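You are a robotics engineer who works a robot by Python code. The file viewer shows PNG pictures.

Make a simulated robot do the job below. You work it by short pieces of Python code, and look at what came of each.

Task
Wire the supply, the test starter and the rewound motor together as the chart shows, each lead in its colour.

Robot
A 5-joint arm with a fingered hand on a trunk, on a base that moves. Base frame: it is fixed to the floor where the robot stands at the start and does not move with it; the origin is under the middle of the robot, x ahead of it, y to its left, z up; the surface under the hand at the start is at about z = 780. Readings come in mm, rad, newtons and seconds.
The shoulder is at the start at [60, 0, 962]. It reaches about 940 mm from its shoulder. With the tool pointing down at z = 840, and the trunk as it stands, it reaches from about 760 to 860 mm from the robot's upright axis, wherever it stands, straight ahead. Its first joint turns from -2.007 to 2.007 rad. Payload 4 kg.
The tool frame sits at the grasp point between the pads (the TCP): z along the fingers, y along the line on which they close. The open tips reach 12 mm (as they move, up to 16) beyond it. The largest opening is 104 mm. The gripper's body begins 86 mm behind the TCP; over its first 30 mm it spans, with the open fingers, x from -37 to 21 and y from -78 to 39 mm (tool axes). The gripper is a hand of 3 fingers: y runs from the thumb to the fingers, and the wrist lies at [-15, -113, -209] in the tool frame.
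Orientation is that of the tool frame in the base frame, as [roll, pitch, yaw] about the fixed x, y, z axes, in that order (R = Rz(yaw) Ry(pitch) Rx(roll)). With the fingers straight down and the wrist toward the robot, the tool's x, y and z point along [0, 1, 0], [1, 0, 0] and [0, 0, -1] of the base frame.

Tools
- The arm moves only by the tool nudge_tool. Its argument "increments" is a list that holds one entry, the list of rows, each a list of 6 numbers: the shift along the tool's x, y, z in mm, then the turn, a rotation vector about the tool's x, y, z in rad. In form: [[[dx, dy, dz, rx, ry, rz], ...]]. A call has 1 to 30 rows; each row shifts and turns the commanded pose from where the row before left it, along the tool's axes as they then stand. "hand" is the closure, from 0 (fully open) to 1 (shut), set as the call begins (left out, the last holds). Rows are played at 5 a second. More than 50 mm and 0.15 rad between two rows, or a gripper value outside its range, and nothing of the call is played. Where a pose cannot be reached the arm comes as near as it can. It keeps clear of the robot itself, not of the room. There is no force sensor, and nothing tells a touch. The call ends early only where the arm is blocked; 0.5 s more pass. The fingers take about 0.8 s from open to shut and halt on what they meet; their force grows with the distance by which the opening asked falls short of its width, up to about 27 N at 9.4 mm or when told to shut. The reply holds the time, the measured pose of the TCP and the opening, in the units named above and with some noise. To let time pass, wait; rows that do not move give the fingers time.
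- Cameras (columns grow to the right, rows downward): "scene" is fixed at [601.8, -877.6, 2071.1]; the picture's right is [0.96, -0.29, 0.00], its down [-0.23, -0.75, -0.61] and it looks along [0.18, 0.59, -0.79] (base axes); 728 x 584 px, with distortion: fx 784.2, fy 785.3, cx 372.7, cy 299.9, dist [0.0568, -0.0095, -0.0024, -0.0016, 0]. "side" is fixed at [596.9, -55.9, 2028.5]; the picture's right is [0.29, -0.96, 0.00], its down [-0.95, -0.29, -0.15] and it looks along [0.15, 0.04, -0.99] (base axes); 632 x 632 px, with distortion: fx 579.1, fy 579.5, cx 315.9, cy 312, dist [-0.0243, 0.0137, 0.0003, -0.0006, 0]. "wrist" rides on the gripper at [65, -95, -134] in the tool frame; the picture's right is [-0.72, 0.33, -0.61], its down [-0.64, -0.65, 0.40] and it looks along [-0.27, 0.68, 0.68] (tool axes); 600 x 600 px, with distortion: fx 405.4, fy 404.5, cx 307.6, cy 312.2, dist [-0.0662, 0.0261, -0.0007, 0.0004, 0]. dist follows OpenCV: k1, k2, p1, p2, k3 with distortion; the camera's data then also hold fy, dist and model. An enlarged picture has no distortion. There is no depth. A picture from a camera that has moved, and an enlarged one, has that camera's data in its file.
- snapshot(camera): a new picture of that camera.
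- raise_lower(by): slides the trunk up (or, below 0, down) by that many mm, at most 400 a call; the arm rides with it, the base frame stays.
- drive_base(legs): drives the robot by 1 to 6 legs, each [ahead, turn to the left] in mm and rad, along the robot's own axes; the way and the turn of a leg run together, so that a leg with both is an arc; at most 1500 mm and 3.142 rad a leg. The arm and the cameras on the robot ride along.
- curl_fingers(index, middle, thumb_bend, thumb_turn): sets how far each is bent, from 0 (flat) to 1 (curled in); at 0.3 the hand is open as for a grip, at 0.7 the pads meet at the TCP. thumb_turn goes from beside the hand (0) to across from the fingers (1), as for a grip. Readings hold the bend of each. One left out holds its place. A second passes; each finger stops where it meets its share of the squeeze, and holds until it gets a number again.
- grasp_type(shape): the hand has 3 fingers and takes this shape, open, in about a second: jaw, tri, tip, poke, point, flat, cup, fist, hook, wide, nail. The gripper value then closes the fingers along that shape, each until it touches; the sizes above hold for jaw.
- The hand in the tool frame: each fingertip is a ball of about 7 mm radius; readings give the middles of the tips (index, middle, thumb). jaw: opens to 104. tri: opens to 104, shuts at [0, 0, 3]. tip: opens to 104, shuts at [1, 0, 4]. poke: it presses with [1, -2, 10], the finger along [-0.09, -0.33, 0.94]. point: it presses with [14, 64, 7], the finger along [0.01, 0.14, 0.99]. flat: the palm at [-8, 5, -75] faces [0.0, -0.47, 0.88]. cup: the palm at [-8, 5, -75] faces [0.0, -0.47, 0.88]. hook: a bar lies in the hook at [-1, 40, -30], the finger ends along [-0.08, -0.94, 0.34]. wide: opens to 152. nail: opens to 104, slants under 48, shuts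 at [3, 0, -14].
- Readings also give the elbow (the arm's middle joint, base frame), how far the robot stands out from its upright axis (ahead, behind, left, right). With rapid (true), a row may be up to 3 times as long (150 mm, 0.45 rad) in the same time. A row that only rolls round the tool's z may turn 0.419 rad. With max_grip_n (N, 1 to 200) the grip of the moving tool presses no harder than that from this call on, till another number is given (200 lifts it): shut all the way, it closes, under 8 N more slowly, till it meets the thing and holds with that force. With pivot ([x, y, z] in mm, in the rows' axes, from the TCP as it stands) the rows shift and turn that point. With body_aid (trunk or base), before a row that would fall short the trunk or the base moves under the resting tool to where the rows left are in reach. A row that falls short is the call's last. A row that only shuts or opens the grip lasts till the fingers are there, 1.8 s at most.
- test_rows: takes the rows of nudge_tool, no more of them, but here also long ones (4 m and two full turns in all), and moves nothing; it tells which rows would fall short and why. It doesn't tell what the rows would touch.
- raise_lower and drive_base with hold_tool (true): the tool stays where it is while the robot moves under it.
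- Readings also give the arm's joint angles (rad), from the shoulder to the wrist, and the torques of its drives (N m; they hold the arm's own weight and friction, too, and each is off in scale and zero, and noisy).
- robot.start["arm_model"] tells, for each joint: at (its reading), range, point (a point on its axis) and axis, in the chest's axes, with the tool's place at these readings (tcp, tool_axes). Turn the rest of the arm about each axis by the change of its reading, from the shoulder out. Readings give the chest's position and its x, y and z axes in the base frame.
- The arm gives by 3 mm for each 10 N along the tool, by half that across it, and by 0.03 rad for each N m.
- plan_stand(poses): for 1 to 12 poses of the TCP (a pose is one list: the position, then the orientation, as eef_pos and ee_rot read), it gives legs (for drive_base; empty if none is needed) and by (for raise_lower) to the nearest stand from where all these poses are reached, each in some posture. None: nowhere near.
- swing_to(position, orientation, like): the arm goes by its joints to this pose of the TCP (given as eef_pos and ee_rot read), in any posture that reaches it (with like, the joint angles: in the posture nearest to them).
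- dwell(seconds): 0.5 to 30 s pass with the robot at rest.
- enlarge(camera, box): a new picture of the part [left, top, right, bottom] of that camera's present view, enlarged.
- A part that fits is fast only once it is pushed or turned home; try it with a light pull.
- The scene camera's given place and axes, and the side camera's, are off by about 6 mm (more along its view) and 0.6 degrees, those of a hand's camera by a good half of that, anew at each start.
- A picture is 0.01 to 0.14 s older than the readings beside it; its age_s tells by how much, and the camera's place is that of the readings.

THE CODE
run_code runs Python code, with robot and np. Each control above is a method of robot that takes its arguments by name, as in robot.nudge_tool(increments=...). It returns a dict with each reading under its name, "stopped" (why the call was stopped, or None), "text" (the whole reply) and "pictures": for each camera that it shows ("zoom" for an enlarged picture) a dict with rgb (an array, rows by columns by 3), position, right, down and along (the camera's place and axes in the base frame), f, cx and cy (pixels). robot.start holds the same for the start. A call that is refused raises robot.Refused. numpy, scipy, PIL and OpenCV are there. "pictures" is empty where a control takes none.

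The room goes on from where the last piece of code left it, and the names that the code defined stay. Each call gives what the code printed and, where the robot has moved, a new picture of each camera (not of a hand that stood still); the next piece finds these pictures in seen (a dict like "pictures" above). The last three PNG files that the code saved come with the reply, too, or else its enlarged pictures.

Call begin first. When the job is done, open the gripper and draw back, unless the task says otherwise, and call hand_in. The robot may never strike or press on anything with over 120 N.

Request:
begin()

```text
The code runs in /workdir/runs/start0.
time_s: 0.0
eef_pos: [564.3, 367.5, 1020.5]
ee_rot: [-3.141, -0.003, 2.172]
width: 103.5
shape: jaw
bend: [0.3, 0.3, 0.3, 0.97]
fingertips: [[6.8, 59.2, 2.2], [-10.6, 58.7, 3.5], [0.3, -58.9, 2.0]]
joint angles: [-0.606, 0.363, 0.0, 1.422, 0.0, 0.71, 0.005]
joint torques: [-0.8, -16.53, 0.62, -6.43, 0.11, -0.7, -0.02]
elbow: [184.1, 89.2, 1266.3]
trunk travel left (down, up): [-475.0, 515.0]
robot x, y, heading: [-4.1, 0.5, 0.003]
stands out: [637.0, 286.0, 417.0, 326.0]
chest position: [-0.8, -0.0, 964.9]
chest axes: [[1.0, 0.0, 0.0], [0.0, 1.0, -0.0002], [0.0, 0.0002, 1.0]]
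at 0 s; pictures: scene, wrist, side
```

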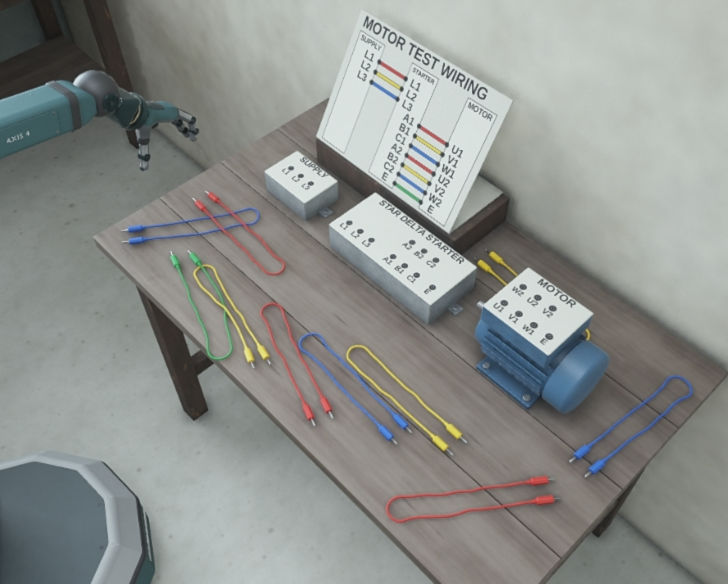

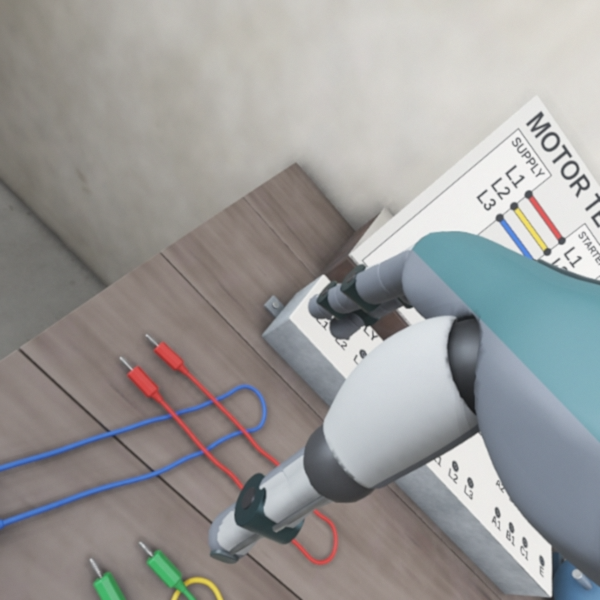

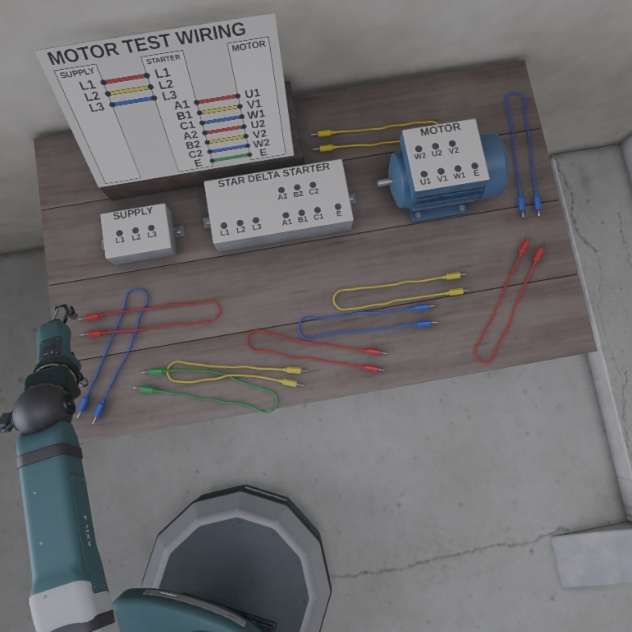

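```python
import json, time
for k,v in robot.start.items():
    if k!='pictures': print(k, v)
for c,p in robot.start['pictures'].items():
    print(c, {k:v for k,v in p.items() if k!='rgb'})
from PIL import Image
r=robot.enlarge(camera='side', box=[30,0,310,200]); Image.fromarray(r['pictures']['zoom']['rgb']).save('a.png')
print({k:v for k,v in r['pictures']['zoom'].items() if k!='rgb'}, r['pictures']['zoom']['rgb'].shape)
r=robot.enlarge(camera='side', box=[90,130,370,280]); Image.fromarray(r['pictures']['zoom']['rgb']).save('b.png')
r=robot.enlarge(camera='side', box=[300,70,560,240]); Image.fromarray(r['pictures']['zoom']['rgb']).save('c.png')
```

```text
stopped None
text time_s: 0.0
eef_pos: [564.3, 367.5, 1020.5]
ee_rot: [-3.141, -0.003, 2.172]
width: 103.5
shape: jaw
bend: [0.3, 0.3, 0.3, 0.97]
fingertips: [[6.8, 59.2, 2.2], [-10.6, 58.7, 3.5], [0.3, -58.9, 2.0]]
joint angles: [-0.606, 0.363, 0.0, 1.422, 0.0, 0.71, 0.005]
joint torques: [-0.8, -16.53, 0.62, -6.43, 0.11, -0.7, -0.02]
elbow: [184.1, 89.2, 1266.3]
trunk travel left (down, up): [-475.0, 515.0]
robot x, y, heading: [-4.1, 0.5, 0.003]
stands out: [637.0, 286.0, 417.0, 326.0]
chest position: [-0.8, -0.0, 964.9]
chest axes: [[1.0, 0.0, 0.0], [0.0, 1.0, -0.0002], [0.0, 0.0002, 1.0]]
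time_s 0.0
eef_pos [564.3, 367.5, 1020.5]
ee_rot [-3.141, -0.003, 2.172]
width 103.5
shape jaw
bend [0.3, 0.3, 0.3, 0.97]
fingertips [[6.8, 59.2, 2.2], [-10.6, 58.7, 3.5], [0.3, -58.9, 2.0]]
joint angles [-0.606, 0.363, 0.0, 1.422, 0.0, 0.71, 0.005]
joint torques [-0.8, -16.53, 0.62, -6.43, 0.11, -0.7, -0.02]
elbow [184.1, 89.2, 1266.3]
trunk travel left (down, up) [-475.0, 515.0]
robot x, y, heading [-4.1, 0.5, 0.003]
stands out [637.0, 286.0, 417.0, 326.0]
chest position [-0.8, -0.0, 964.9]
chest axes [[1.0, 0.0, 0.0], [0.0, 1.0, -0.0002], [0.0, 0.0002, 1.0]]
arm_model {'at': [-0.6065, 0.36303, 0.0, 1.42314, 0.0, 0.70983, 0.00524], 'range': [[-1.95477, 1.95477], [-0.31416, 2.70526], [0.0, 0.0], [0.03491, 2.56563], [0.0, 0.0], [-2.00713, 2.00713], [-3.00197, 3.00197]], 'point': [[60.0, -0.1, -102.9], [60.0, -0.2, -2.9], [89.7, 20.4, 92.2], [187.7, 88.4, 301.1], [285.3, 156.1, 313.4], [478.9, 290.4, 261.9], [513.5, 314.4, 206.0]], 'axis': [[0.0, 0.0002, -1.0], [-0.5699, 0.8217, 0.0001], [0.0, 0.0, 0.0], [-0.5699, 0.8217, 0.0001], [0.0, 0.0, 0.0], [-0.5699, 0.8217, 0.0001], [0.4945, 0.3431, -0.7986]], 'slides': [False, False, False, False, False, False, False], 'tcp': [563.5, 367.7, 52.7], 'tool_axes': [[-0.5665, 0.8241, 0.0033], [0.8241, 0.5665, 0.0001], [-0.0018, 0.0028, -1.0]]}
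scene {'position': array([ 601.8, -877.6, 2071.1]), 'right': array([ 0.9561, -0.2931,  0.    ]), 'down': array([-0.2313, -0.7542, -0.6146]), 'along': array([ 0.1802,  0.5876, -0.7889]), 'f': 784.2, 'cx': 372.7, 'cy': 299.9, 'fy': 785.3, 'dist': array([ 0.0568, -0.0095, -0.0024, -0.0016,  0.    ]), 'model': 'radial', 'age_s': 0.068}
wrist {'position': array([ 447.8,  367.5, 1154.7]), 'right': array([ 0.6779, -0.4091,  0.6108]), 'down': array([-0.1746, -0.8967, -0.4069]), 'along': array([ 0.7141,  0.1692, -0.6793]), 'f': 405.4, 'cx': 307.6, 'cy': 312.2, 'fy': 404.5, 'dist': array([-0.0662,  0.0261, -0.0007,  0.0004,  0.    ]), 'model': 'radial', 'age_s': 0.028}
side {'position': array([ 596.9,  -55.9, 2028.5]), 'right': array([ 0.2893, -0.9572,  0.    ]), 'down': array([-0.9458, -0.2858, -0.1544]), 'along': array([ 0.1478,  0.0447, -0.988 ]), 'f': 579.1, 'cx': 315.9, 'cy': 312.0, 'fy': 579.5, 'dist': array([-0.0243,  0.0137,  0.0003, -0.0006,  0.    ]), 'model': 'radial', 'age_s': 0.112}
{'position': array([ 596.9,  -55.9, 2028.5]), 'right': array([ 0.2893, -0.9572,  0.    ]), 'down': array([-0.9458, -0.2858, -0.1544]), 'along': array([ 0.1478,  0.0447, -0.988 ]), 'f': 1295.9, 'cx': 645.0, 'cy': 729.6, 'age_s': 0.112} (632, 632, 3)
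at 0 s; pictures: a.png, b.png, c.png
```

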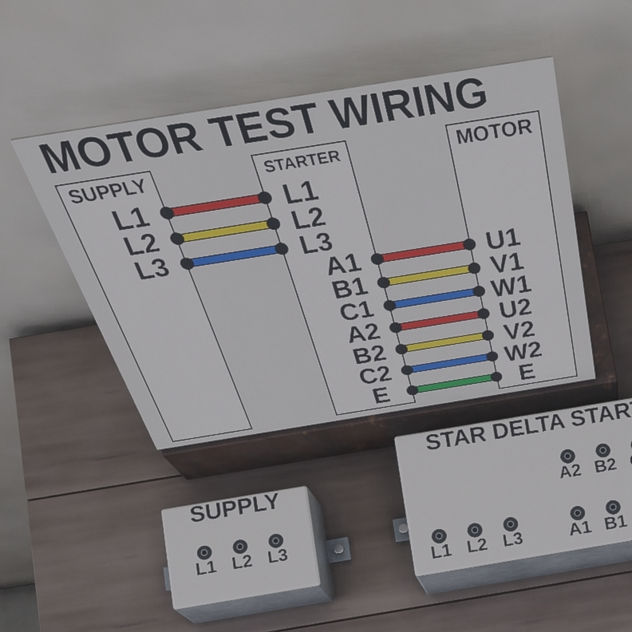

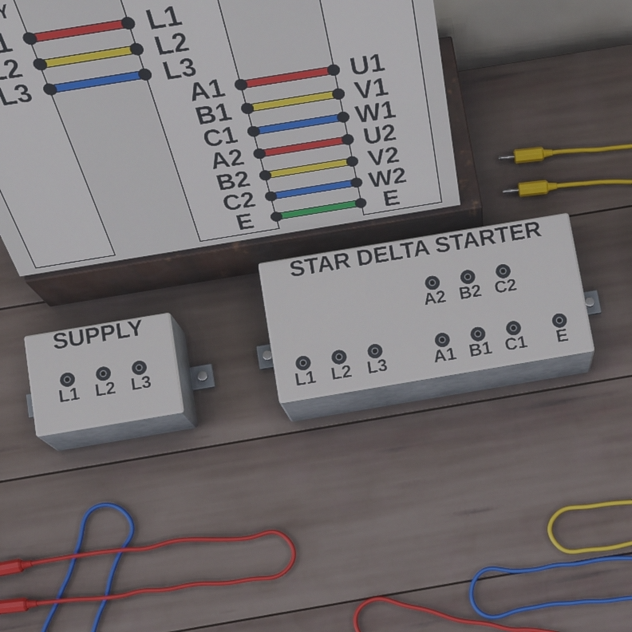

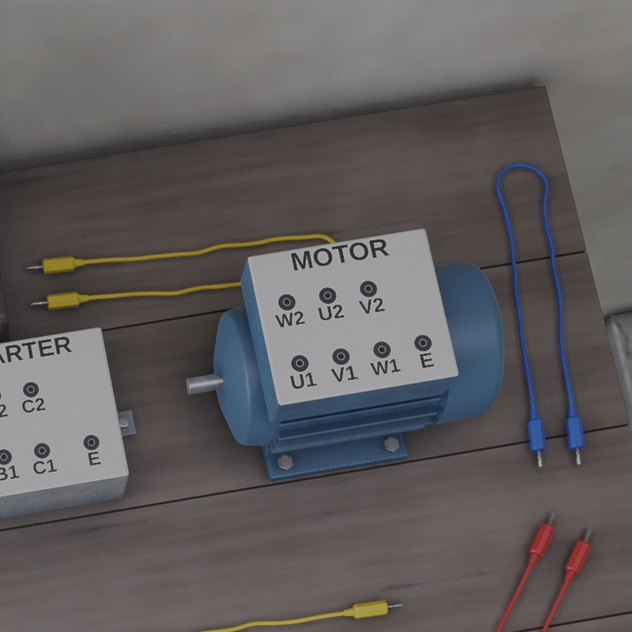

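```python
import cv2, numpy as np
from scipy.spatial.transform import Rotation as Rot
from scipy.optimize import least_squares
np.set_printoptions(precision=2, suppress=True, linewidth=160)
CAM0={c:{k:v for k,v in p.items() if k!='rgb'} for c,p in robot.start['pictures'].items()}
def camR(c):
    R=np.array([c['right'],c['down'],c['along']],float)
    u,s,vt=np.linalg.svd(R); return u@vt
def K_(c): return np.array([[c['f'],0,c['cx']],[0,c.get('fy',c['f']),c['cy']],[0,0,1.]])
def proj(c,P):
    P=np.atleast_2d(np.array(P,float)); Q=(P-c['position'])@camR(c).T
    d=np.array(c['dist'],float) if 'dist' in c else np.zeros(5)
    uv,_=cv2.projectPoints(Q,np.zeros(3),np.zeros(3),K_(c),d); return uv.reshape(-1,2)
def ray(c,uv):
    uv=np.array(uv,float).reshape(-1,1,2)
    d=np.array(c['dist'],float) if 'dist' in c else np.zeros(5)
    n=cv2.undistortPoints(uv,K_(c),d).reshape(-1,2)
    v=np.c_[n,np.ones(len(n))]@camR(c); return v/np.linalg.norm(v,axis=1)[:,None]
def onz(c,uv,z):
    v=ray(c,uv); t=(z-c['position'][2])/v[:,2]; return c['position']+v*t[:,None]
def tri(obs):
    A=np.zeros((3,3));b=np.zeros(3);L=[]
    for c,uv in obs:
        v=ray(c,uv)[0];M=np.eye(3)-np.outer(v,v);A+=M;b+=M@c['position'];L.append((M,c['position']))
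    P=np.linalg.solve(A,b);return P,[float(np.linalg.norm(M@(P-o))) for M,o in L]
def zoomraw(cam,box):
    return robot.enlarge(camera=cam,box=[int(round(x)) for x in box])['pictures']['zoom']
def save(name,*ims):
    ims=[i['rgb'] if isinstance(i,dict) else i for i in ims]
    h=max(i.shape[0] for i in ims)
    Image.fromarray(np.hstack([np.pad(i,((0,h-i.shape[0]),(0,0),(0,0))) for i in ims]).astype(np.uint8)).save(name)
a=zoomraw('side',[400,250,500,350]); b=zoomraw('scene',[370,380,490,480]); save('a.png',a,b)
print(a['rgb'].shape,b['rgb'].shape,a['f'],b['f'])
a=zoomraw('side',[260,160,360,260]); b=zoomraw('scene',[360,210,480,330]); save('b.png',a,b)
a=zoomraw('wrist',[100,310,220,430]); b=zoomraw('wrist',[60,500,200,600]); save('c.png',a,b)
print(tri([(CAM0['side'],[119.5,233]),(CAM0['scene'],[290,168])]))
print(tri([(CAM0['side'],[338,207]),(CAM0['scene'],[431,287])]))
print(tri([(CAM0['side'],[474,166]),(CAM0['scene'],[549,336])]))
print(tri([(CAM0['side'],[453,276]),(CAM0['scene'],[454,431])]))
```

```text
(632, 632, 3) (581, 728, 3) 3640.4 4576.7
(array([812.29, 439.48, 857.77]), [1.0355606262349324, 1.0355606262349888])
(array([996.48,  16.63, 866.7 ]), [0.2510982006568296, 0.251098200656946])
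(array([1120.38, -218.82,  965.45]), [1.0459394982648278, 1.0459394982650003])
(array([ 943.8 , -262.6 ,  799.85]), [1.1544665762064363, 1.1544665762062638])
at 0 s; pictures: a.png, b.png, c.png
```

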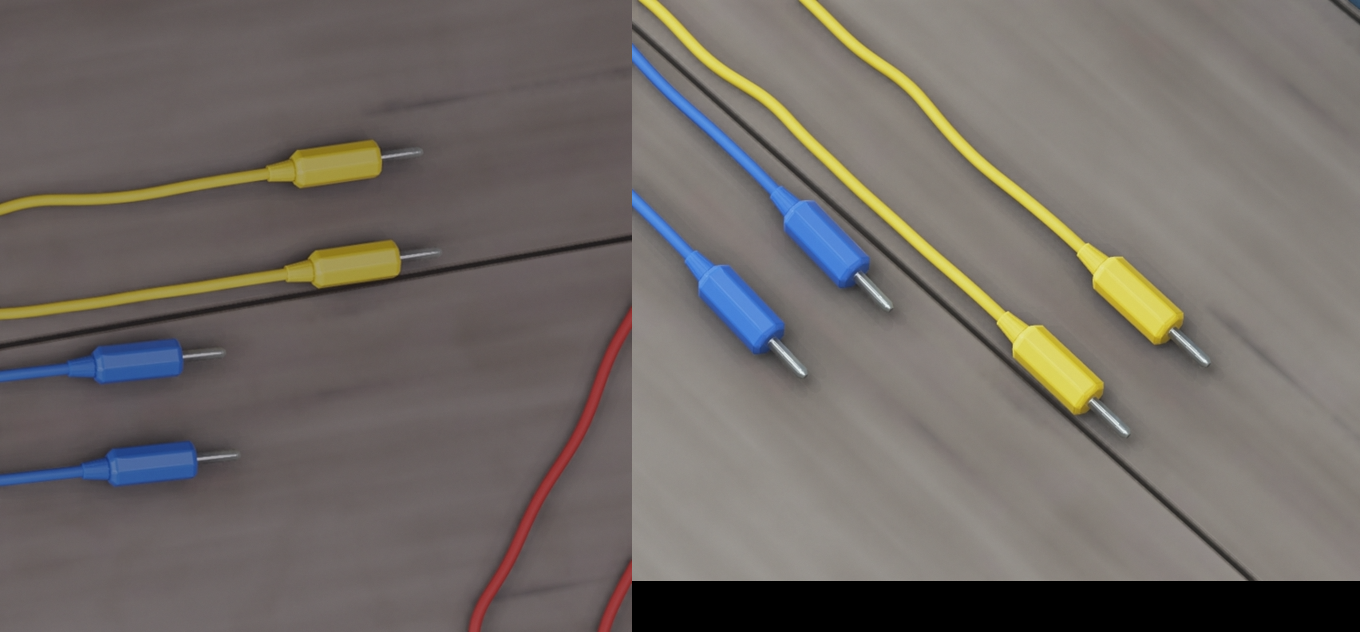

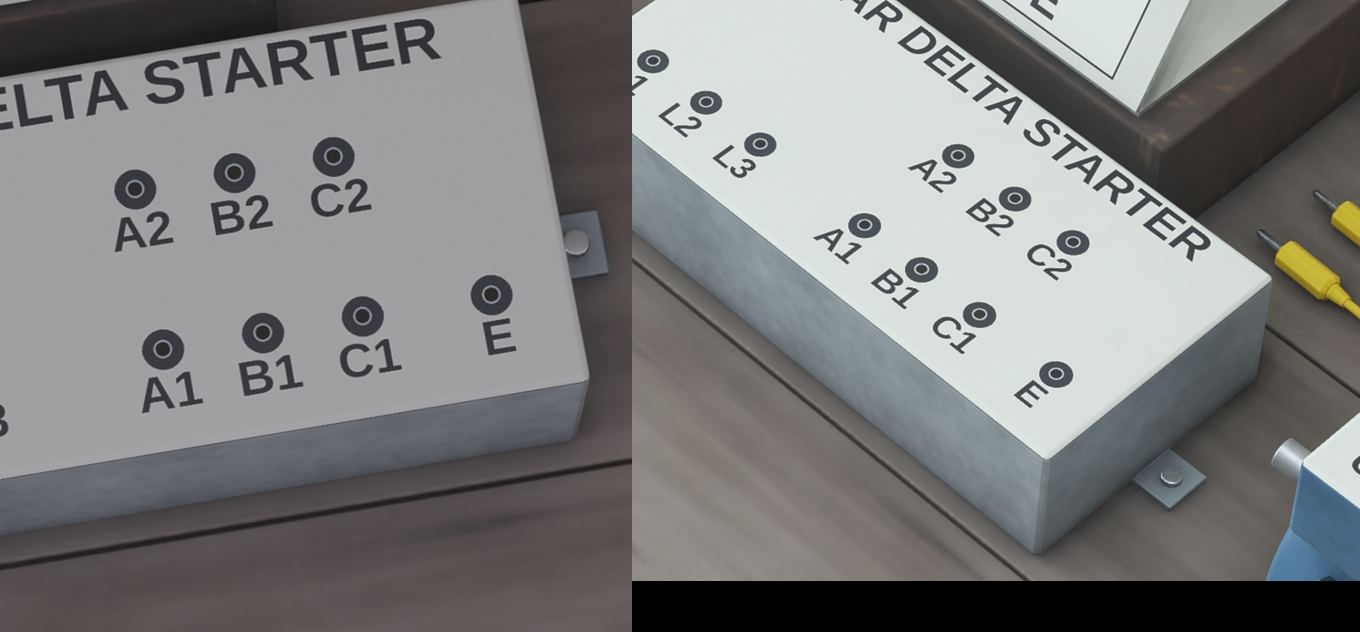

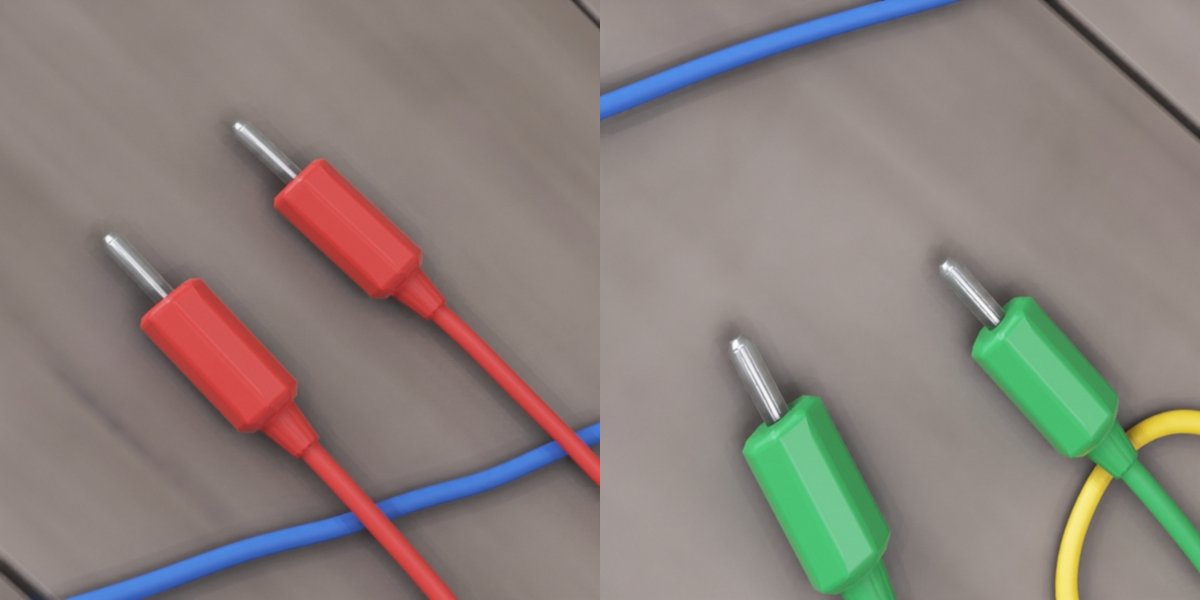

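```python
L=[]
for i in range(8):
    r=robot.dwell(seconds=0.5); L.append(r['eef_pos']+r['ee_rot']+r['robot x, y, heading']+r['chest position']+r['joint angles']+r['joint torques'] if isinstance(r['eef_pos'],list) else None)
np.set_printoptions(precision=4)
L=np.array(L);print(L.mean(0));print(L.std(0))
np.set_printoptions(precision=2)
def hz(cam,P,half):
    u=proj(CAM0[cam],P)[0]; return zoomraw(cam,[u[0]-half,u[1]-half,u[0]+half,u[1]+half])
for sh,nm in (('tip','a.png'),('nail','b.png'),('tri','c.png')):
    r=robot.grasp_type(shape=sh); print(sh,r['width'],r['bend'],r['fingertips'])
    for h in (0.5,0.7,0.8,0.87):
        r=robot.nudge_tool(increments=[[[0]*6]*3],hand=h); print(h,r['width'],r['bend'],r['fingertips'],list(r['pictures']))
    save(nm,hz('scene',[540,350,1080],55),robot.snapshot(camera='wrist')['pictures']['wrist'])
```

```text
[ 562.9     368.6125 1022.825    -3.141    -0.003     2.172    -4.1       0.5       0.003    -0.8      -0.0125  964.9      -0.607     0.363     0.
    1.4175    0.        0.716     0.005    -0.8387  -16.41      0.6362   -6.555     0.0862   -0.7      -0.02  ]
[0.     0.0331 0.0661 0.     0.     0.     0.     0.     0.     0.     0.0331 0.     0.     0.     0.     0.0009 0.     0.     0.     0.1144 0.0999 0.1259
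 0.1305 0.025  0.0141 0.0292]
tip 97.9 [0.31, 0.9, 0.3, 0.97] [[-0.1, 58.0, 1.7], [-8.8, -3.6, -43.0], [0.3, -58.9, 2.0]]
0.5 52.4 [0.5, 0.93, 0.5, 1.0] [[0.1, 33.0, 3.8], [-9.0, -4.2, -47.1], [0.3, -34.5, 3.2]] []
0.7 31.7 [0.58, 0.93, 0.58, 1.0] [[-0.2, 21.3, 3.4], [-9.0, -4.2, -47.1], [-0.4, -22.8, 2.7]] []
0.8 19.2 [0.62, 0.93, 0.62, 1.0] [[1.2, 16.5, 4.4], [-9.0, -4.2, -47.1], [0.1, -18.1, 3.6]] []
0.87 12.3 [0.64, 0.93, 0.65, 1.0] [[1.1, 13.8, 4.1], [-9.0, -4.2, -47.1], [-0.6, -13.6, 3.4]] []
nail 91.5 [0.32, 0.93, 0.35, 0.98] [[-0.4, 56.6, 2.6], [-9.0, -4.2, -47.1], [-0.2, -57.9, 2.6]]
0.5 52.3 [0.57, 0.93, 0.38, 1.0] [[-0.4, 31.9, -10.7], [-9.0, -4.2, -47.1], [0.5, -32.9, -11.6]] []
0.7 30.9 [0.7, 0.93, 0.5, 1.0] [[2.0, 23.5, -12.8], [-9.0, -4.2, -47.1], [1.4, -22.8, -15.4]] []
0.8 21.3 [0.72, 0.93, 0.5, 1.0] [[1.7, 16.9, -13.4], [-9.0, -4.2, -47.1], [2.2, -18.3, -15.2]] []
0.87 13.9 [0.73, 0.93, 0.5, 1.0] [[2.5, 13.2, -13.8], [-9.0, -4.2, -47.1], [2.8, -14.5, -15.7]] []
tri 95.9 [0.31, 0.33, 0.33, 0.97] [[7.9, 57.2, 2.2], [-9.1, 55.3, 3.9], [1.2, -56.8, 1.8]]
0.5 52.0 [0.5, 0.5, 0.5, 1.0] [[8.7, 33.2, 4.3], [-8.7, 33.0, 3.8], [0.2, -34.0, 3.6]] []
0.7 30.9 [0.58, 0.58, 0.58, 1.0] [[7.7, 22.0, 3.9], [-8.5, 23.1, 4.1], [0.0, -24.1, 3.0]] []
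0.8 22.3 [0.62, 0.62, 0.61, 1.0] [[8.4, 17.0, 4.0], [-9.7, 17.9, 3.7], [-0.7, -18.8, 2.2]] []
0.87 13.6 [0.65, 0.65, 0.65, 1.0] [[8.1, 13.2, 3.6], [-8.6, 14.4, 4.3], [1.4, -15.4, 3.2]] []
at 26 s; pictures: scene, wrist, side, a.png, b.png, c.png
```

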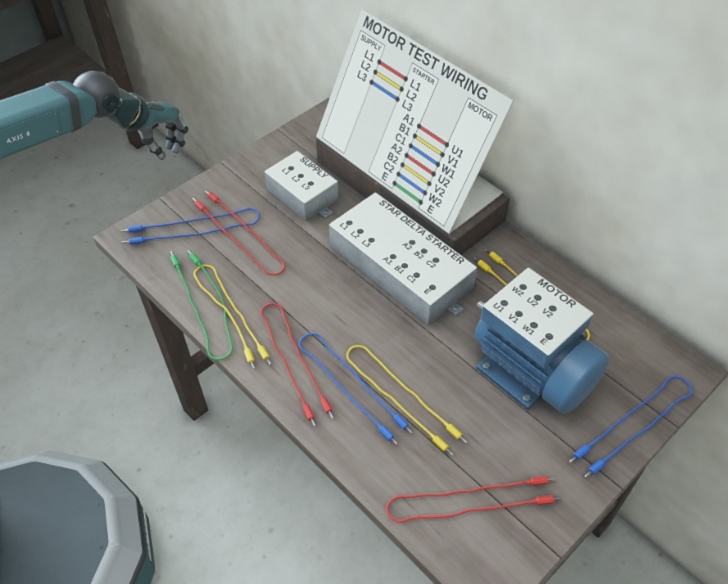

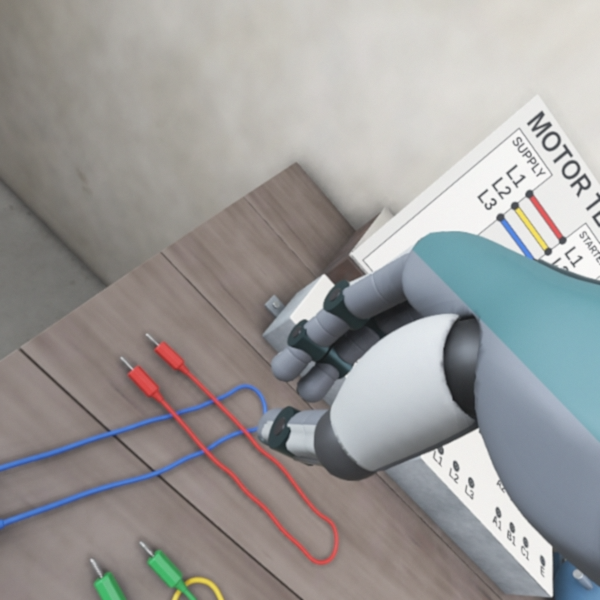

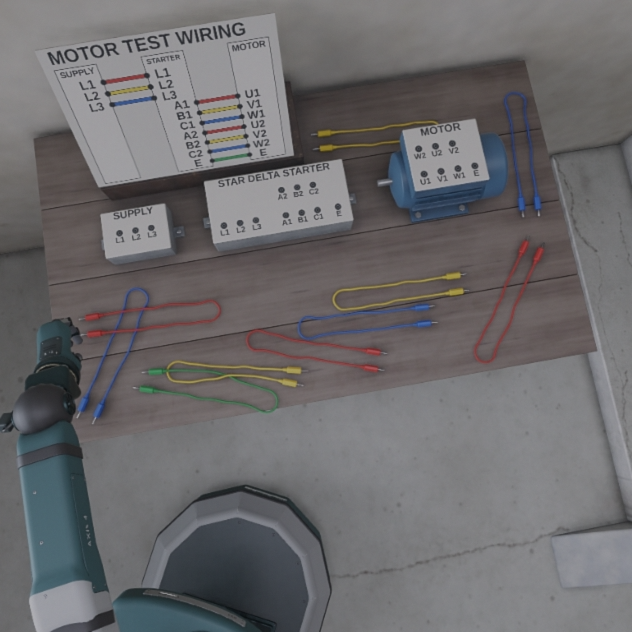

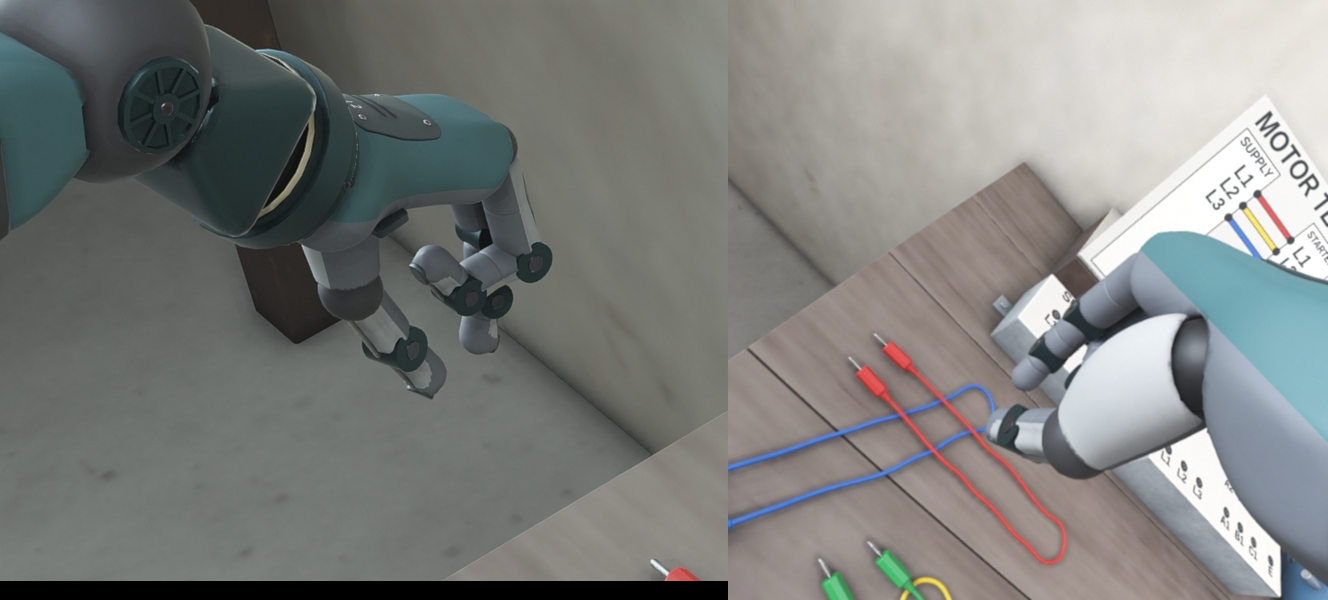

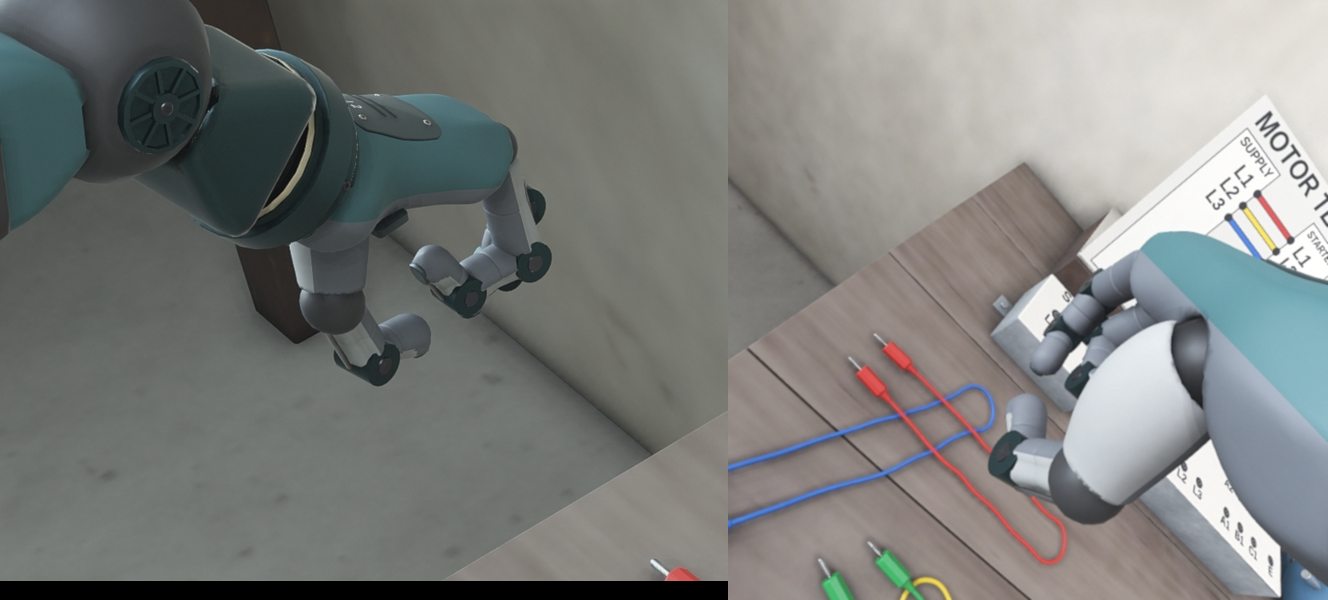

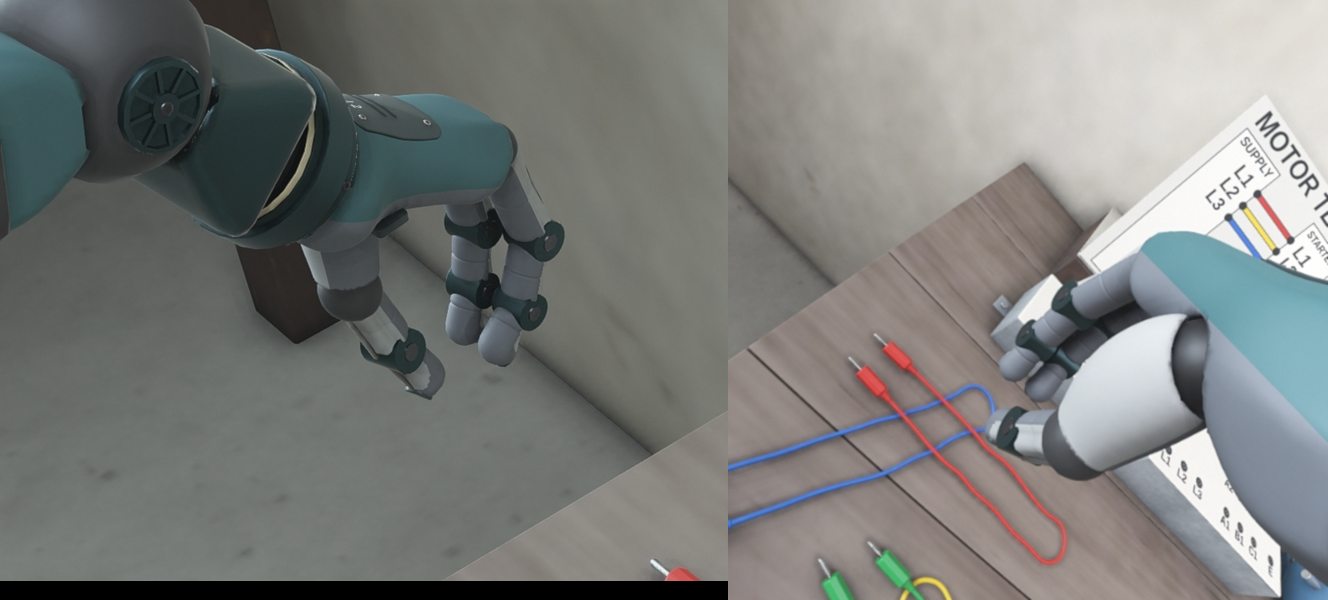

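```python
a=zoomraw('side',[400,100,632,632]); b=zoomraw('side',[0,332,400,632]); save('a.png',a,b)
a=zoomraw('scene',[0,0,320,300]); b=zoomraw('scene',[400,300,728,584]); save('b.png',a,b)
sd,sc=CAM0['side'],CAM0['scene']
print('table corners', onz(sd,[[35,139],[525,60],[596,351],[78,443]],790))
print('table corners scene', onz(sc,[[93,238],[727,372]],790))
print('floor', onz(sd,[[553,535],[560,587],[632,525],[555,165],[632,520],[0,253],[240,487],[330,585],[145,575]],0))
print('base px',proj(sd,[[0,0,0],[0,0,200],[0,0,300]]))
print('chart', tri([(sd,[36,50]),(sc,[362,10])]), tri([(sd,[276,14]),(sc,[513,99])]), tri([(sd,[102,188]),(sc,[317,138])]), tri([(sd,[293,156]),(sc,[452,233])]))
print('leg foot',onz(sc,[[196,418]],0), 'left furniture leg',onz(sc,[[133,147]],0))
AM=robot.start['arm_model']
def fk_chest(q):
    R=np.array(AM['tool_axes']).T; p=np.array(AM['tcp'])
    for j in (6,5,3,1,0):
        ax=np.array(AM['axis'][j]);ax=ax/np.linalg.norm(ax);Rj=Rot.from_rotvec(ax*(q[j]-AM['at'][j])).as_matrix();o=np.array(AM['point'][j])
        p=o+Rj@(p-o);R=Rj@R
    return p,R
R0=np.array(AM['tool_axes']).T
print('wrist in tool',R0.T@(np.array(AM['point'][5])-AM['tcp']),'axis',R0.T@np.array(AM['axis'][6]))
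```

```text
table corners [[ 979.44  730.05  790.  ]
 [1494.96 -295.99  790.  ]
 [ 875.51 -602.17  790.  ]
 [ 371.6   397.54  790.  ]]
table corners scene [[ 360.32  418.78  790.  ]
 [1491.97 -290.4   790.  ]]
floor [[  404.86  -947.85     0.  ]
 [  250.21 -1009.02     0.  ]
 [  512.79 -1197.94    -0.  ]
 [ 1685.98  -654.63    -0.  ]
 [  528.69 -1194.49    -0.  ]
 [  776.5   1193.81     0.  ]
 [  251.14   108.51     0.  ]
 [   37.54  -274.02     0.  ]
 [ -111.13   323.84     0.  ]]
base px [[247.85 571.25]
 [240.07 590.51]
 [235.48 601.88]]
chart (array([1024.58,  572.17, 1128.53]), [1.734682243107427, 1.7346822431073963]) (array([1206.86,  199.46, 1133.02]), [1.2274804799191097, 1.2274804799192067]) (array([891.39, 501.51, 873.53]), [0.34734288344766684, 0.3473428834478615]) (array([1083.33,  140.99,  863.41]), [4.176449738203259, 4.176449738203237])
leg foot [[439.7  392.41   0.  ]] left furniture leg [[ 401.92 1660.46    0.  ]]
wrist in tool [ -15.09 -113.49 -209.26] axis [-0.   0.6  0.8]
at 26 s; pictures: a.png, b.png
```

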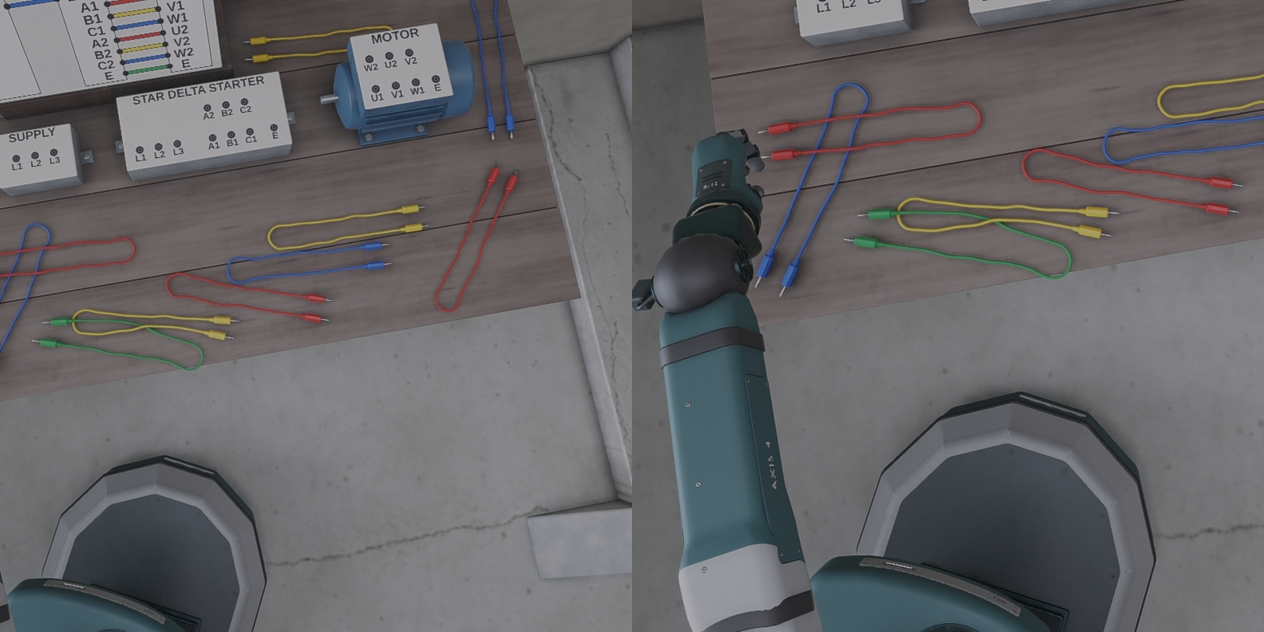

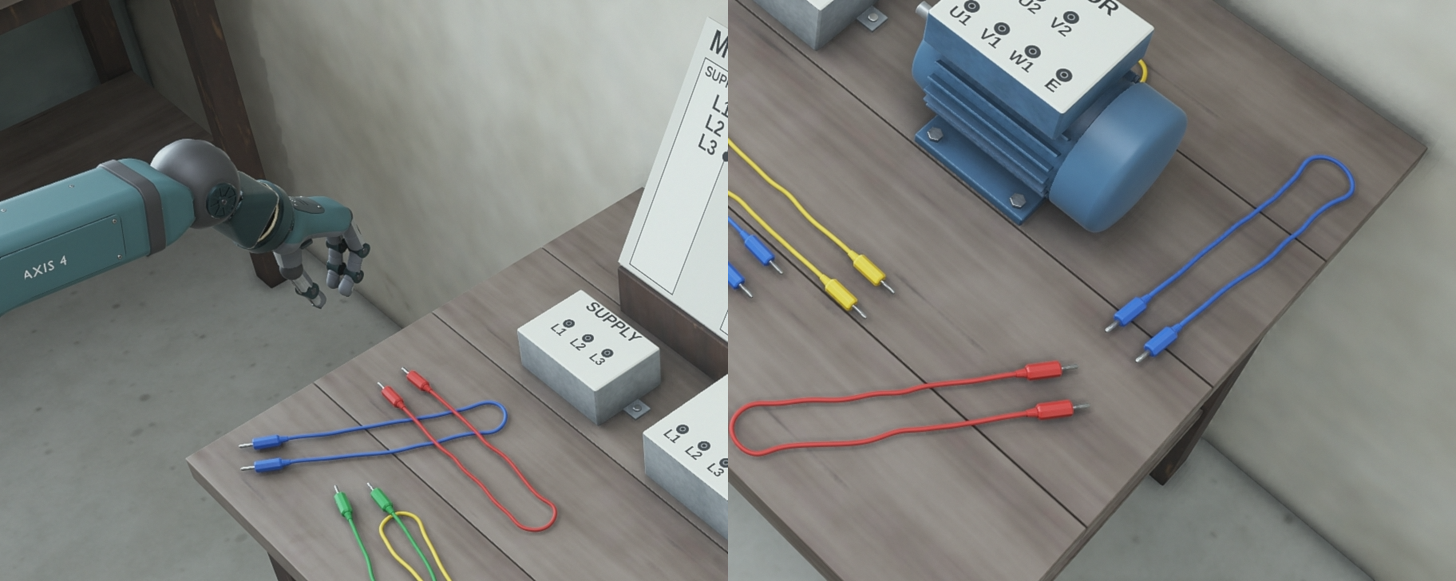

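```python
import math
D=np.pi/180
def Rz(a): return Rot.from_rotvec([0,0,a]).as_matrix()
def Ry(a): return Rot.from_rotvec([0,a,0]).as_matrix()
def unit(v): v=np.array(v,float); return v/np.linalg.norm(v)
q0=AM['at']; B0=q0[1]+q0[3]+q0[5]
u_,s_,vt_=np.linalg.svd(R0); R0=u_@vt_
T0=(Rz(-q0[0])@Ry(B0)@Rz(q0[6])).T@R0
WT=np.array([-15.09,-113.49,-209.26]); AT=T0[2].copy()
print(T0,AT)
L1,L2,O1,O2=341.4,356.7,0.1095,-0.1053
# table frame
TO=np.array([617.5,-92.,0]); TH=26.7*D
TU=np.array([np.sin(TH),-np.cos(TH),0]); TV=np.array([np.cos(TH),np.sin(TH),0]); TM=np.array([TU,TV,[0,0,1.]])
def W(u,v,z): return TO+TU*u+TV*v+np.array([0,0,z])
def T(P): return (np.array(P)-TO)@TM.T
def dirT(ang): return TV*np.cos(ang*D)+TU*np.sin(ang*D)   # ang deg, clockwise from v
def angT(d): return np.degrees(np.arctan2(d@TU,d@TV))
class S: pass
def upd(r):
    S.r=r; S.P=np.array(r['eef_pos']); S.R=Rot.from_euler('xyz',r['ee_rot']).as_matrix(); S.q=np.array(r['joint angles'])
    S.C=np.array(r['chest position']); S.Rc=np.array(r['chest axes']).T; S.hd=np.arctan2(S.Rc[1,0],S.Rc[0,0])
    S.S=S.C+S.Rc@np.array([60,0,-2.9]); S.w=r['width']; S.tau=np.array(r['joint torques'])
    if r.get('stopped'): print('STOPPED:',r['stopped'])
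    return r
def Rof(al,be,ph): return Rz(al)@Ry(be)@Rz(ph)@T0
def alpha_for(P,be,ph,Sh=None):
    Sh=S.S if Sh is None else Sh
    l=(Rof(0,be,ph)@WT)[1]; d=np.array(P)[:2]-Sh[:2]
    return np.arctan2(d[1],d[0])+np.arcsin(l/np.linalg.norm(d))
def pose(P,be,ph,Sh=None): return Rof(alpha_for(P,be,ph,Sh),be,ph)
def wrap(a): return (a+np.pi)%(2*np.pi)-np.pi
def bp_of(P,R):
    Wp=P+R@WT; al=np.arctan2(*(Wp-S.S)[[1,0]]); M=Rz(-al)@R@T0.T
    be=np.arctan2(M[0,2],M[2,2])%(2*np.pi); N=Ry(-be)@M
    return al,be,np.arctan2(N[1,0],N[0,0])
def ik(P,be,ph,Sh=None,hd=None):
    Sh=S.S if Sh is None else Sh; hd=S.hd if hd is None else hd
    al=alpha_for(P,be,ph,Sh); Wp=np.array(P)+Rof(al,be,ph)@WT-Sh
    r=Wp[0]*np.cos(al)+Wp[1]*np.sin(al); z=Wp[2]; d=np.hypot(r,z)
    c=(d*d-L1*L1-L2*L2)/(2*L1*L2)
    if abs(c)>1: return None
    e=np.arccos(c); a1=np.arctan2(r,z)-np.arctan2(L2*np.sin(e),L1+L2*np.cos(e))
    q2=a1-O1; q4=a1+e-O2-q2
    return np.array([wrap(hd-al),q2,0,q4,0,be-q2-q4,ph])
RNG=np.array(AM['range'])
def okq(q,m=0.04): return q is not None and all(RNG[j,0]+m<=q[j]<=RNG[j,1]-m for j in (0,1,3,5,6))
def rows_from(poses,P=None,R=None):
    P=S.P if P is None else P; R=S.R if R is None else R; rows=[]
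    for P2,R2 in poses:
        rows.append([float(x) for x in np.r_[R.T@(P2-P),Rot.from_matrix(R.T@R2).as_rotvec()]]); P,R=P2,R2
    return rows
def play(rows,**kw):
    for i in range(0,len(rows),30):
        r=upd(robot.nudge_tool(increments=[rows[i:i+30]],**kw))
        if r.get('stopped'): break
    return r
def st():
    al,be,ph=bp_of(S.P,S.R)
    print('TCP(uvz)',T(S.P),'radial %.1f be %.1f ph %.1f'%((TH-al)/D,be/D,ph/D),'w',S.w,'q',S.q[[0,1,3,5,6]],'base',T(S.C),'hd %.1f'%((TH-S.hd)/D),'t',S.r['time_s'])
def path(P,be=None,ph=None,step=25,astep=0.09):
    al0,be0,ph0=bp_of(S.P,S.R); be=be0 if be is None else be; ph=ph0 if ph is None else ph
    P=np.array(P,float); al1=alpha_for(P,be,ph)
    n=max(1,int(np.ceil(max(np.linalg.norm(P-S.P)/step,(np.hypot(be-be0,ph-ph0)+abs(wrap(al1-al0)))/astep))))
    out=[]
    for i in range(1,n+1):
        t=i/n; Pi=S.P+(P-S.P)*t; b=be0+(be-be0)*t; f=ph0+(ph-ph0)*t
        q=ik(Pi,b,f)
        if not okq(q,0.0): raise Exception('unreachable %s %s'%(T(Pi),q))
        out.append((Pi,pose(Pi,b,f)))
    return out
def go(P,be=None,ph=None,step=25,astep=0.09,**kw):
    ps=path(P,be,ph,step,astep); r=play(rows_from(ps),**kw)
    S.err=(S.P-ps[-1][0],Rot.from_matrix(S.R@ps[-1][1].T).as_rotvec()/D); return r
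upd(robot.grasp_type(shape='tip')); st(); print(ik(S.P,*bp_of(S.P,S.R)[1:]),S.q, Rot.from_matrix(pose(S.P,*bp_of(S.P,S.R)[1:])@S.R.T).as_rotvec()/D)
P1=S.P+[0,0,40]
r=go(P1); st(); print(S.err); print(r['text'])
r=go(W(-300,120,1060)); st(); print(S.err)
r=go(W(-300,120,1060)); st(); print(S.err)
```

```text
[[-0.  -0.8  0.6]
 [ 1.  -0.   0. ]
 [-0.   0.6  0.8]] [-0.   0.6  0.8]
TCP(uvz) [-435.75  157.82 1018.3 ] radial -8.1 be 143.1 ph 0.4 w 92.1 q [-0.61  0.36  1.43  0.71  0.01] base [-360.   -511.03  964.9 ] hd 26.7 t 27.0
[-0.61  0.36  0.    1.42  0.    0.71  0.01] [-0.61  0.36  0.    1.43  0.    0.71  0.01] [0.05 0.04 0.02]
TCP(uvz) [-434.99  158.   1061.7 ] radial -8.0 be 143.1 ph 0.3 w 102.1 q [-0.61  0.35  1.32  0.82  0.01] base [-359.91 -511.08  964.9 ] hd 26.7 t 28.0
(array([ 0.5, -0.6,  3.4]), array([-0.05, -0.04, -0.02]))
time_s: 28.0
eef_pos: [563.2, 367.6, 1061.7]
ee_rot: [-3.141, -0.003, 2.172]
width: 102.1
shape: tip
bend: [0.3, 0.93, 0.32, 0.97]
fingertips: [[1.2, 58.9, 2.1], [-9.0, -4.1, -46.8], [-0.2, -60.4, 0.6]]
joint angles: [-0.606, 0.354, 0.0, 1.323, 0.0, 0.819, 0.005]
joint torques: [-1.21, -15.71, 0.63, -6.75, 0.07, -0.65, 0.01]
elbow: [184.5, 87.5, 1266.4]
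joints allow a turn about the tool's z of: [0.0, 0.0]
trunk travel left (down, up): [-475.0, 515.0]
robot x, y, heading: [-4.1, 0.5, 0.003]
stands out: [623.0, 286.0, 412.0, 326.0]
chest position: [-0.8, -0.1, 964.9]
chest axes: [[1.0, 0.0, 0.0], [0.0, 1.0, -0.0001], [0.0, 0.0001, 1.0]]
TCP(uvz) [-300.6   121.41 1057.  ] radial 4.7 be 143.2 ph 0.3 w 102.1 q [-0.38  0.22  1.52  0.76  0.01] base [-359.91 -511.08  964.9 ] hd 26.7 t 29.7
(array([ 0.99,  1.17, -3.  ]), array([-0.07,  0.1 ,  0.06]))
TCP(uvz) [-299.89  119.26 1060.3 ] radial 4.8 be 143.2 ph 0.3 w 102.1 q [-0.38  0.21  1.52  0.77  0.01] base [-359.96 -510.94  964.9 ] hd 26.7 t 30.3
(array([-0.61, -0.43,  0.3 ]), array([-0.02, -0.01,  0.01]))
at 30 s; pictures: scene, wrist, side
```

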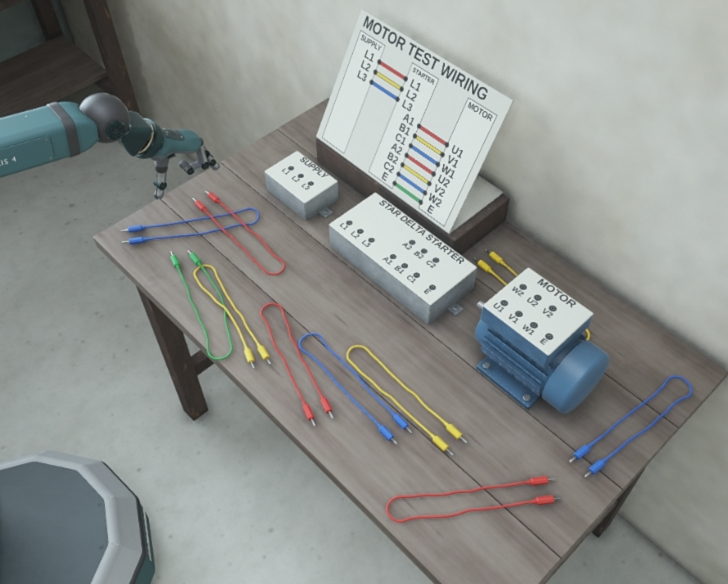

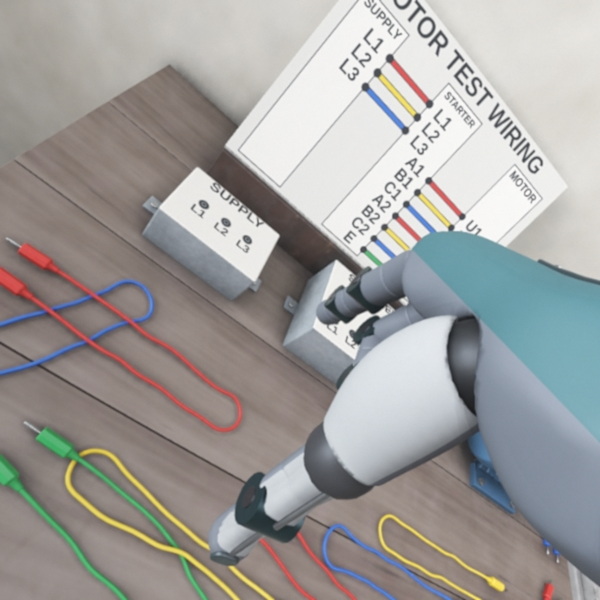

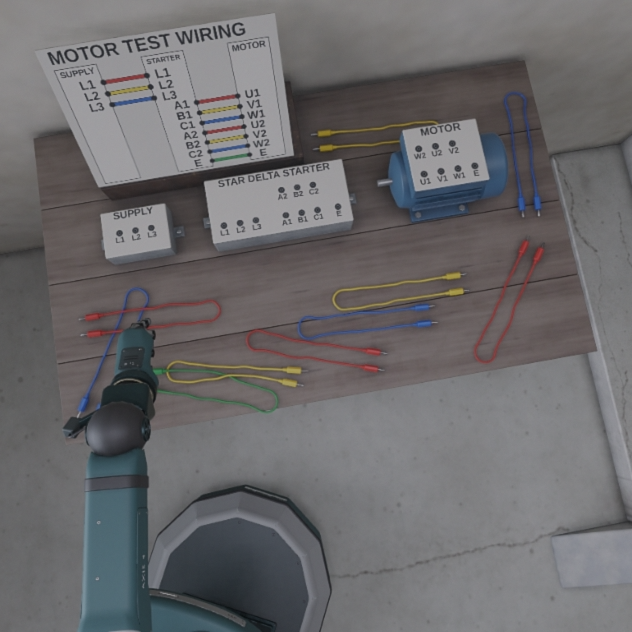

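```python
def sh(d,n=1,**kw):
    d=np.array(d,float); al,be,ph=bp_of(S.P,S.R)
    ps=[(S.P+d*(i+1)/n,pose(S.P+d*(i+1)/n,be,ph)) for i in range(n)]
    return play(rows_from(ps,R=pose(S.P,be,ph)),**kw)
P0=S.P.copy()
for i in range(4):
    upd(robot.dwell(seconds=1)); print('dwell',(S.P-P0)@TM.T)
for i in range(3):
    play([[0]*6]); print('zero',(S.P-P0)@TM.T)
for d in ([0,0,-1],[0,0,-1],[0,0,-1],[0,0,1],[0,0,1],[0,0,1],TU*.5,TU*.5,-TU*.5,-TU*.5,TV*.5,TV*.5,-TV*.5,-TV*.5):
    sh(d); print(np.array(d)@TM.T,(S.P-P0)@TM.T, S.tau[[0,1,3,5]])
for d in ([0,0,-30],[0,0,30],TV*30,-TV*30):
    sh(d,3); print(np.array(d)@TM.T,(S.P-P0)@TM.T,S.tau[[0,1,3,5]])
    for i in range(2):
        upd(robot.dwell(seconds=1)); print('   dwell',(S.P-P0)@TM.T,S.tau[[0,1,3,5]])
    play([[0]*6]); print('   zero',(S.P-P0)@TM.T,S.tau[[0,1,3,5]])
```

```text
dwell [-0.13 -0.04 -0.2 ]
dwell [-0.13 -0.04 -0.2 ]
dwell [-0.22  0.   -0.2 ]
dwell [-0.13 -0.04 -0.2 ]
zero [-0.22  0.   -0.1 ]
zero [-0.13 -0.04 -0.2 ]
zero [-0.22  0.   -0.2 ]
[ 0.  0. -1.] [ 1.25 -0.18 -2.  ] [ -0.57 -14.66  -6.43  -0.76]
[ 0.  0. -1.] [ 1.25 -0.18 -1.9 ] [ -1.02 -13.73  -6.38  -0.77]
[ 0.  0. -1.] [ 0.76 -0.49 -2.4 ] [ -0.61 -13.74  -6.43  -0.79]
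[0. 0. 1.] [ 0.71 -0.58 -2.4 ] [ -0.64 -14.03  -6.72  -0.67]
[0. 0. 1.] [ 0.94 -0.81  0.1 ] [ -0.49 -14.35  -6.35  -0.68]
[0. 0. 1.] [1.03 0.49 0.7 ] [ -1.01 -13.59  -6.81  -0.65]
[ 0.5 -0.   0. ] [0.94 0.53 0.6 ] [ -0.73 -13.89  -6.77  -0.7 ]
[ 0.5 -0.   0. ] [ 0.8  -0.85  1.7 ] [ -1.04 -13.79  -6.74  -0.6 ]
[-0.5  0.   0. ] [ 0.71 -0.81  1.6 ] [ -0.73 -14.12  -6.36  -0.74]
[-0.5  0.   0. ] [ 0.8  -0.85  1.6 ] [ -0.56 -13.96  -6.59  -0.73]
[-0.   0.5  0. ] [ 0.09  0.18 -0.1 ] [ -0.93 -13.56  -6.91  -0.66]
[-0.   0.5  0. ] [ 0.04  0.09 -0.1 ] [ -0.64 -14.29  -6.53  -0.67]
[ 0.  -0.5  0. ] [ 0.13  0.04 -0.1 ] [ -0.67 -14.44  -6.56  -0.67]
[ 0.  -0.5  0. ] [0.13 0.04 0.  ] [ -0.74 -14.    -6.7   -0.69]
[  0.   0. -30.] [  0.27   0.98 -28.6 ] [ -1.18 -13.84  -6.48  -0.69]
   dwell [  0.27   0.98 -28.1 ] [ -0.75 -14.2   -6.64  -0.68]
   dwell [  0.23   0.89 -28.2 ] [ -0.69 -14.04  -6.45  -0.66]
   zero [  0.23   0.89 -28.2 ] [ -0.76 -14.09  -6.58  -0.7 ]
[ 0.  0. 30.] [ 0.8  -0.18 -0.4 ] [ -0.99 -13.59  -6.76  -0.62]
   dwell [ 0.49  0.31 -0.4 ] [ -0.77 -14.11  -6.36  -0.68]
   dwell [ 0.49  0.31 -0.4 ] [ -0.85 -14.08  -6.53  -0.7 ]
   zero [ 0.54  0.4  -0.4 ] [ -0.68 -14.11  -6.89  -0.66]
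[ 0. 30.  0.] [ 0.69 28.98 -0.7 ] [ -0.76 -15.56  -6.31  -0.77]
   dwell [ 0.78 29.16 -0.8 ] [ -0.59 -15.29  -6.55  -0.68]
   dwell [ 0.78 29.16 -0.8 ] [ -0.7  -15.39  -6.39  -0.65]
   zero [ 0.78 29.16 -0.8 ] [ -0.74 -15.31  -6.7   -0.71]
[ -0. -30.   0.] [ 1.56 -1.35  2.  ] [ -0.79 -13.61  -6.72  -0.61]
   dwell [ 1.38 -0.81  1.7 ] [ -0.78 -14.07  -6.85  -0.7 ]
   dwell [ 1.38 -0.81  1.7 ] [ -0.83 -14.09  -6.86  -0.64]
   zero [ 1.38 -0.81  1.7 ] [ -0.67 -14.09  -6.55  -0.68]
at 54 s; pictures: scene, wrist, side
```

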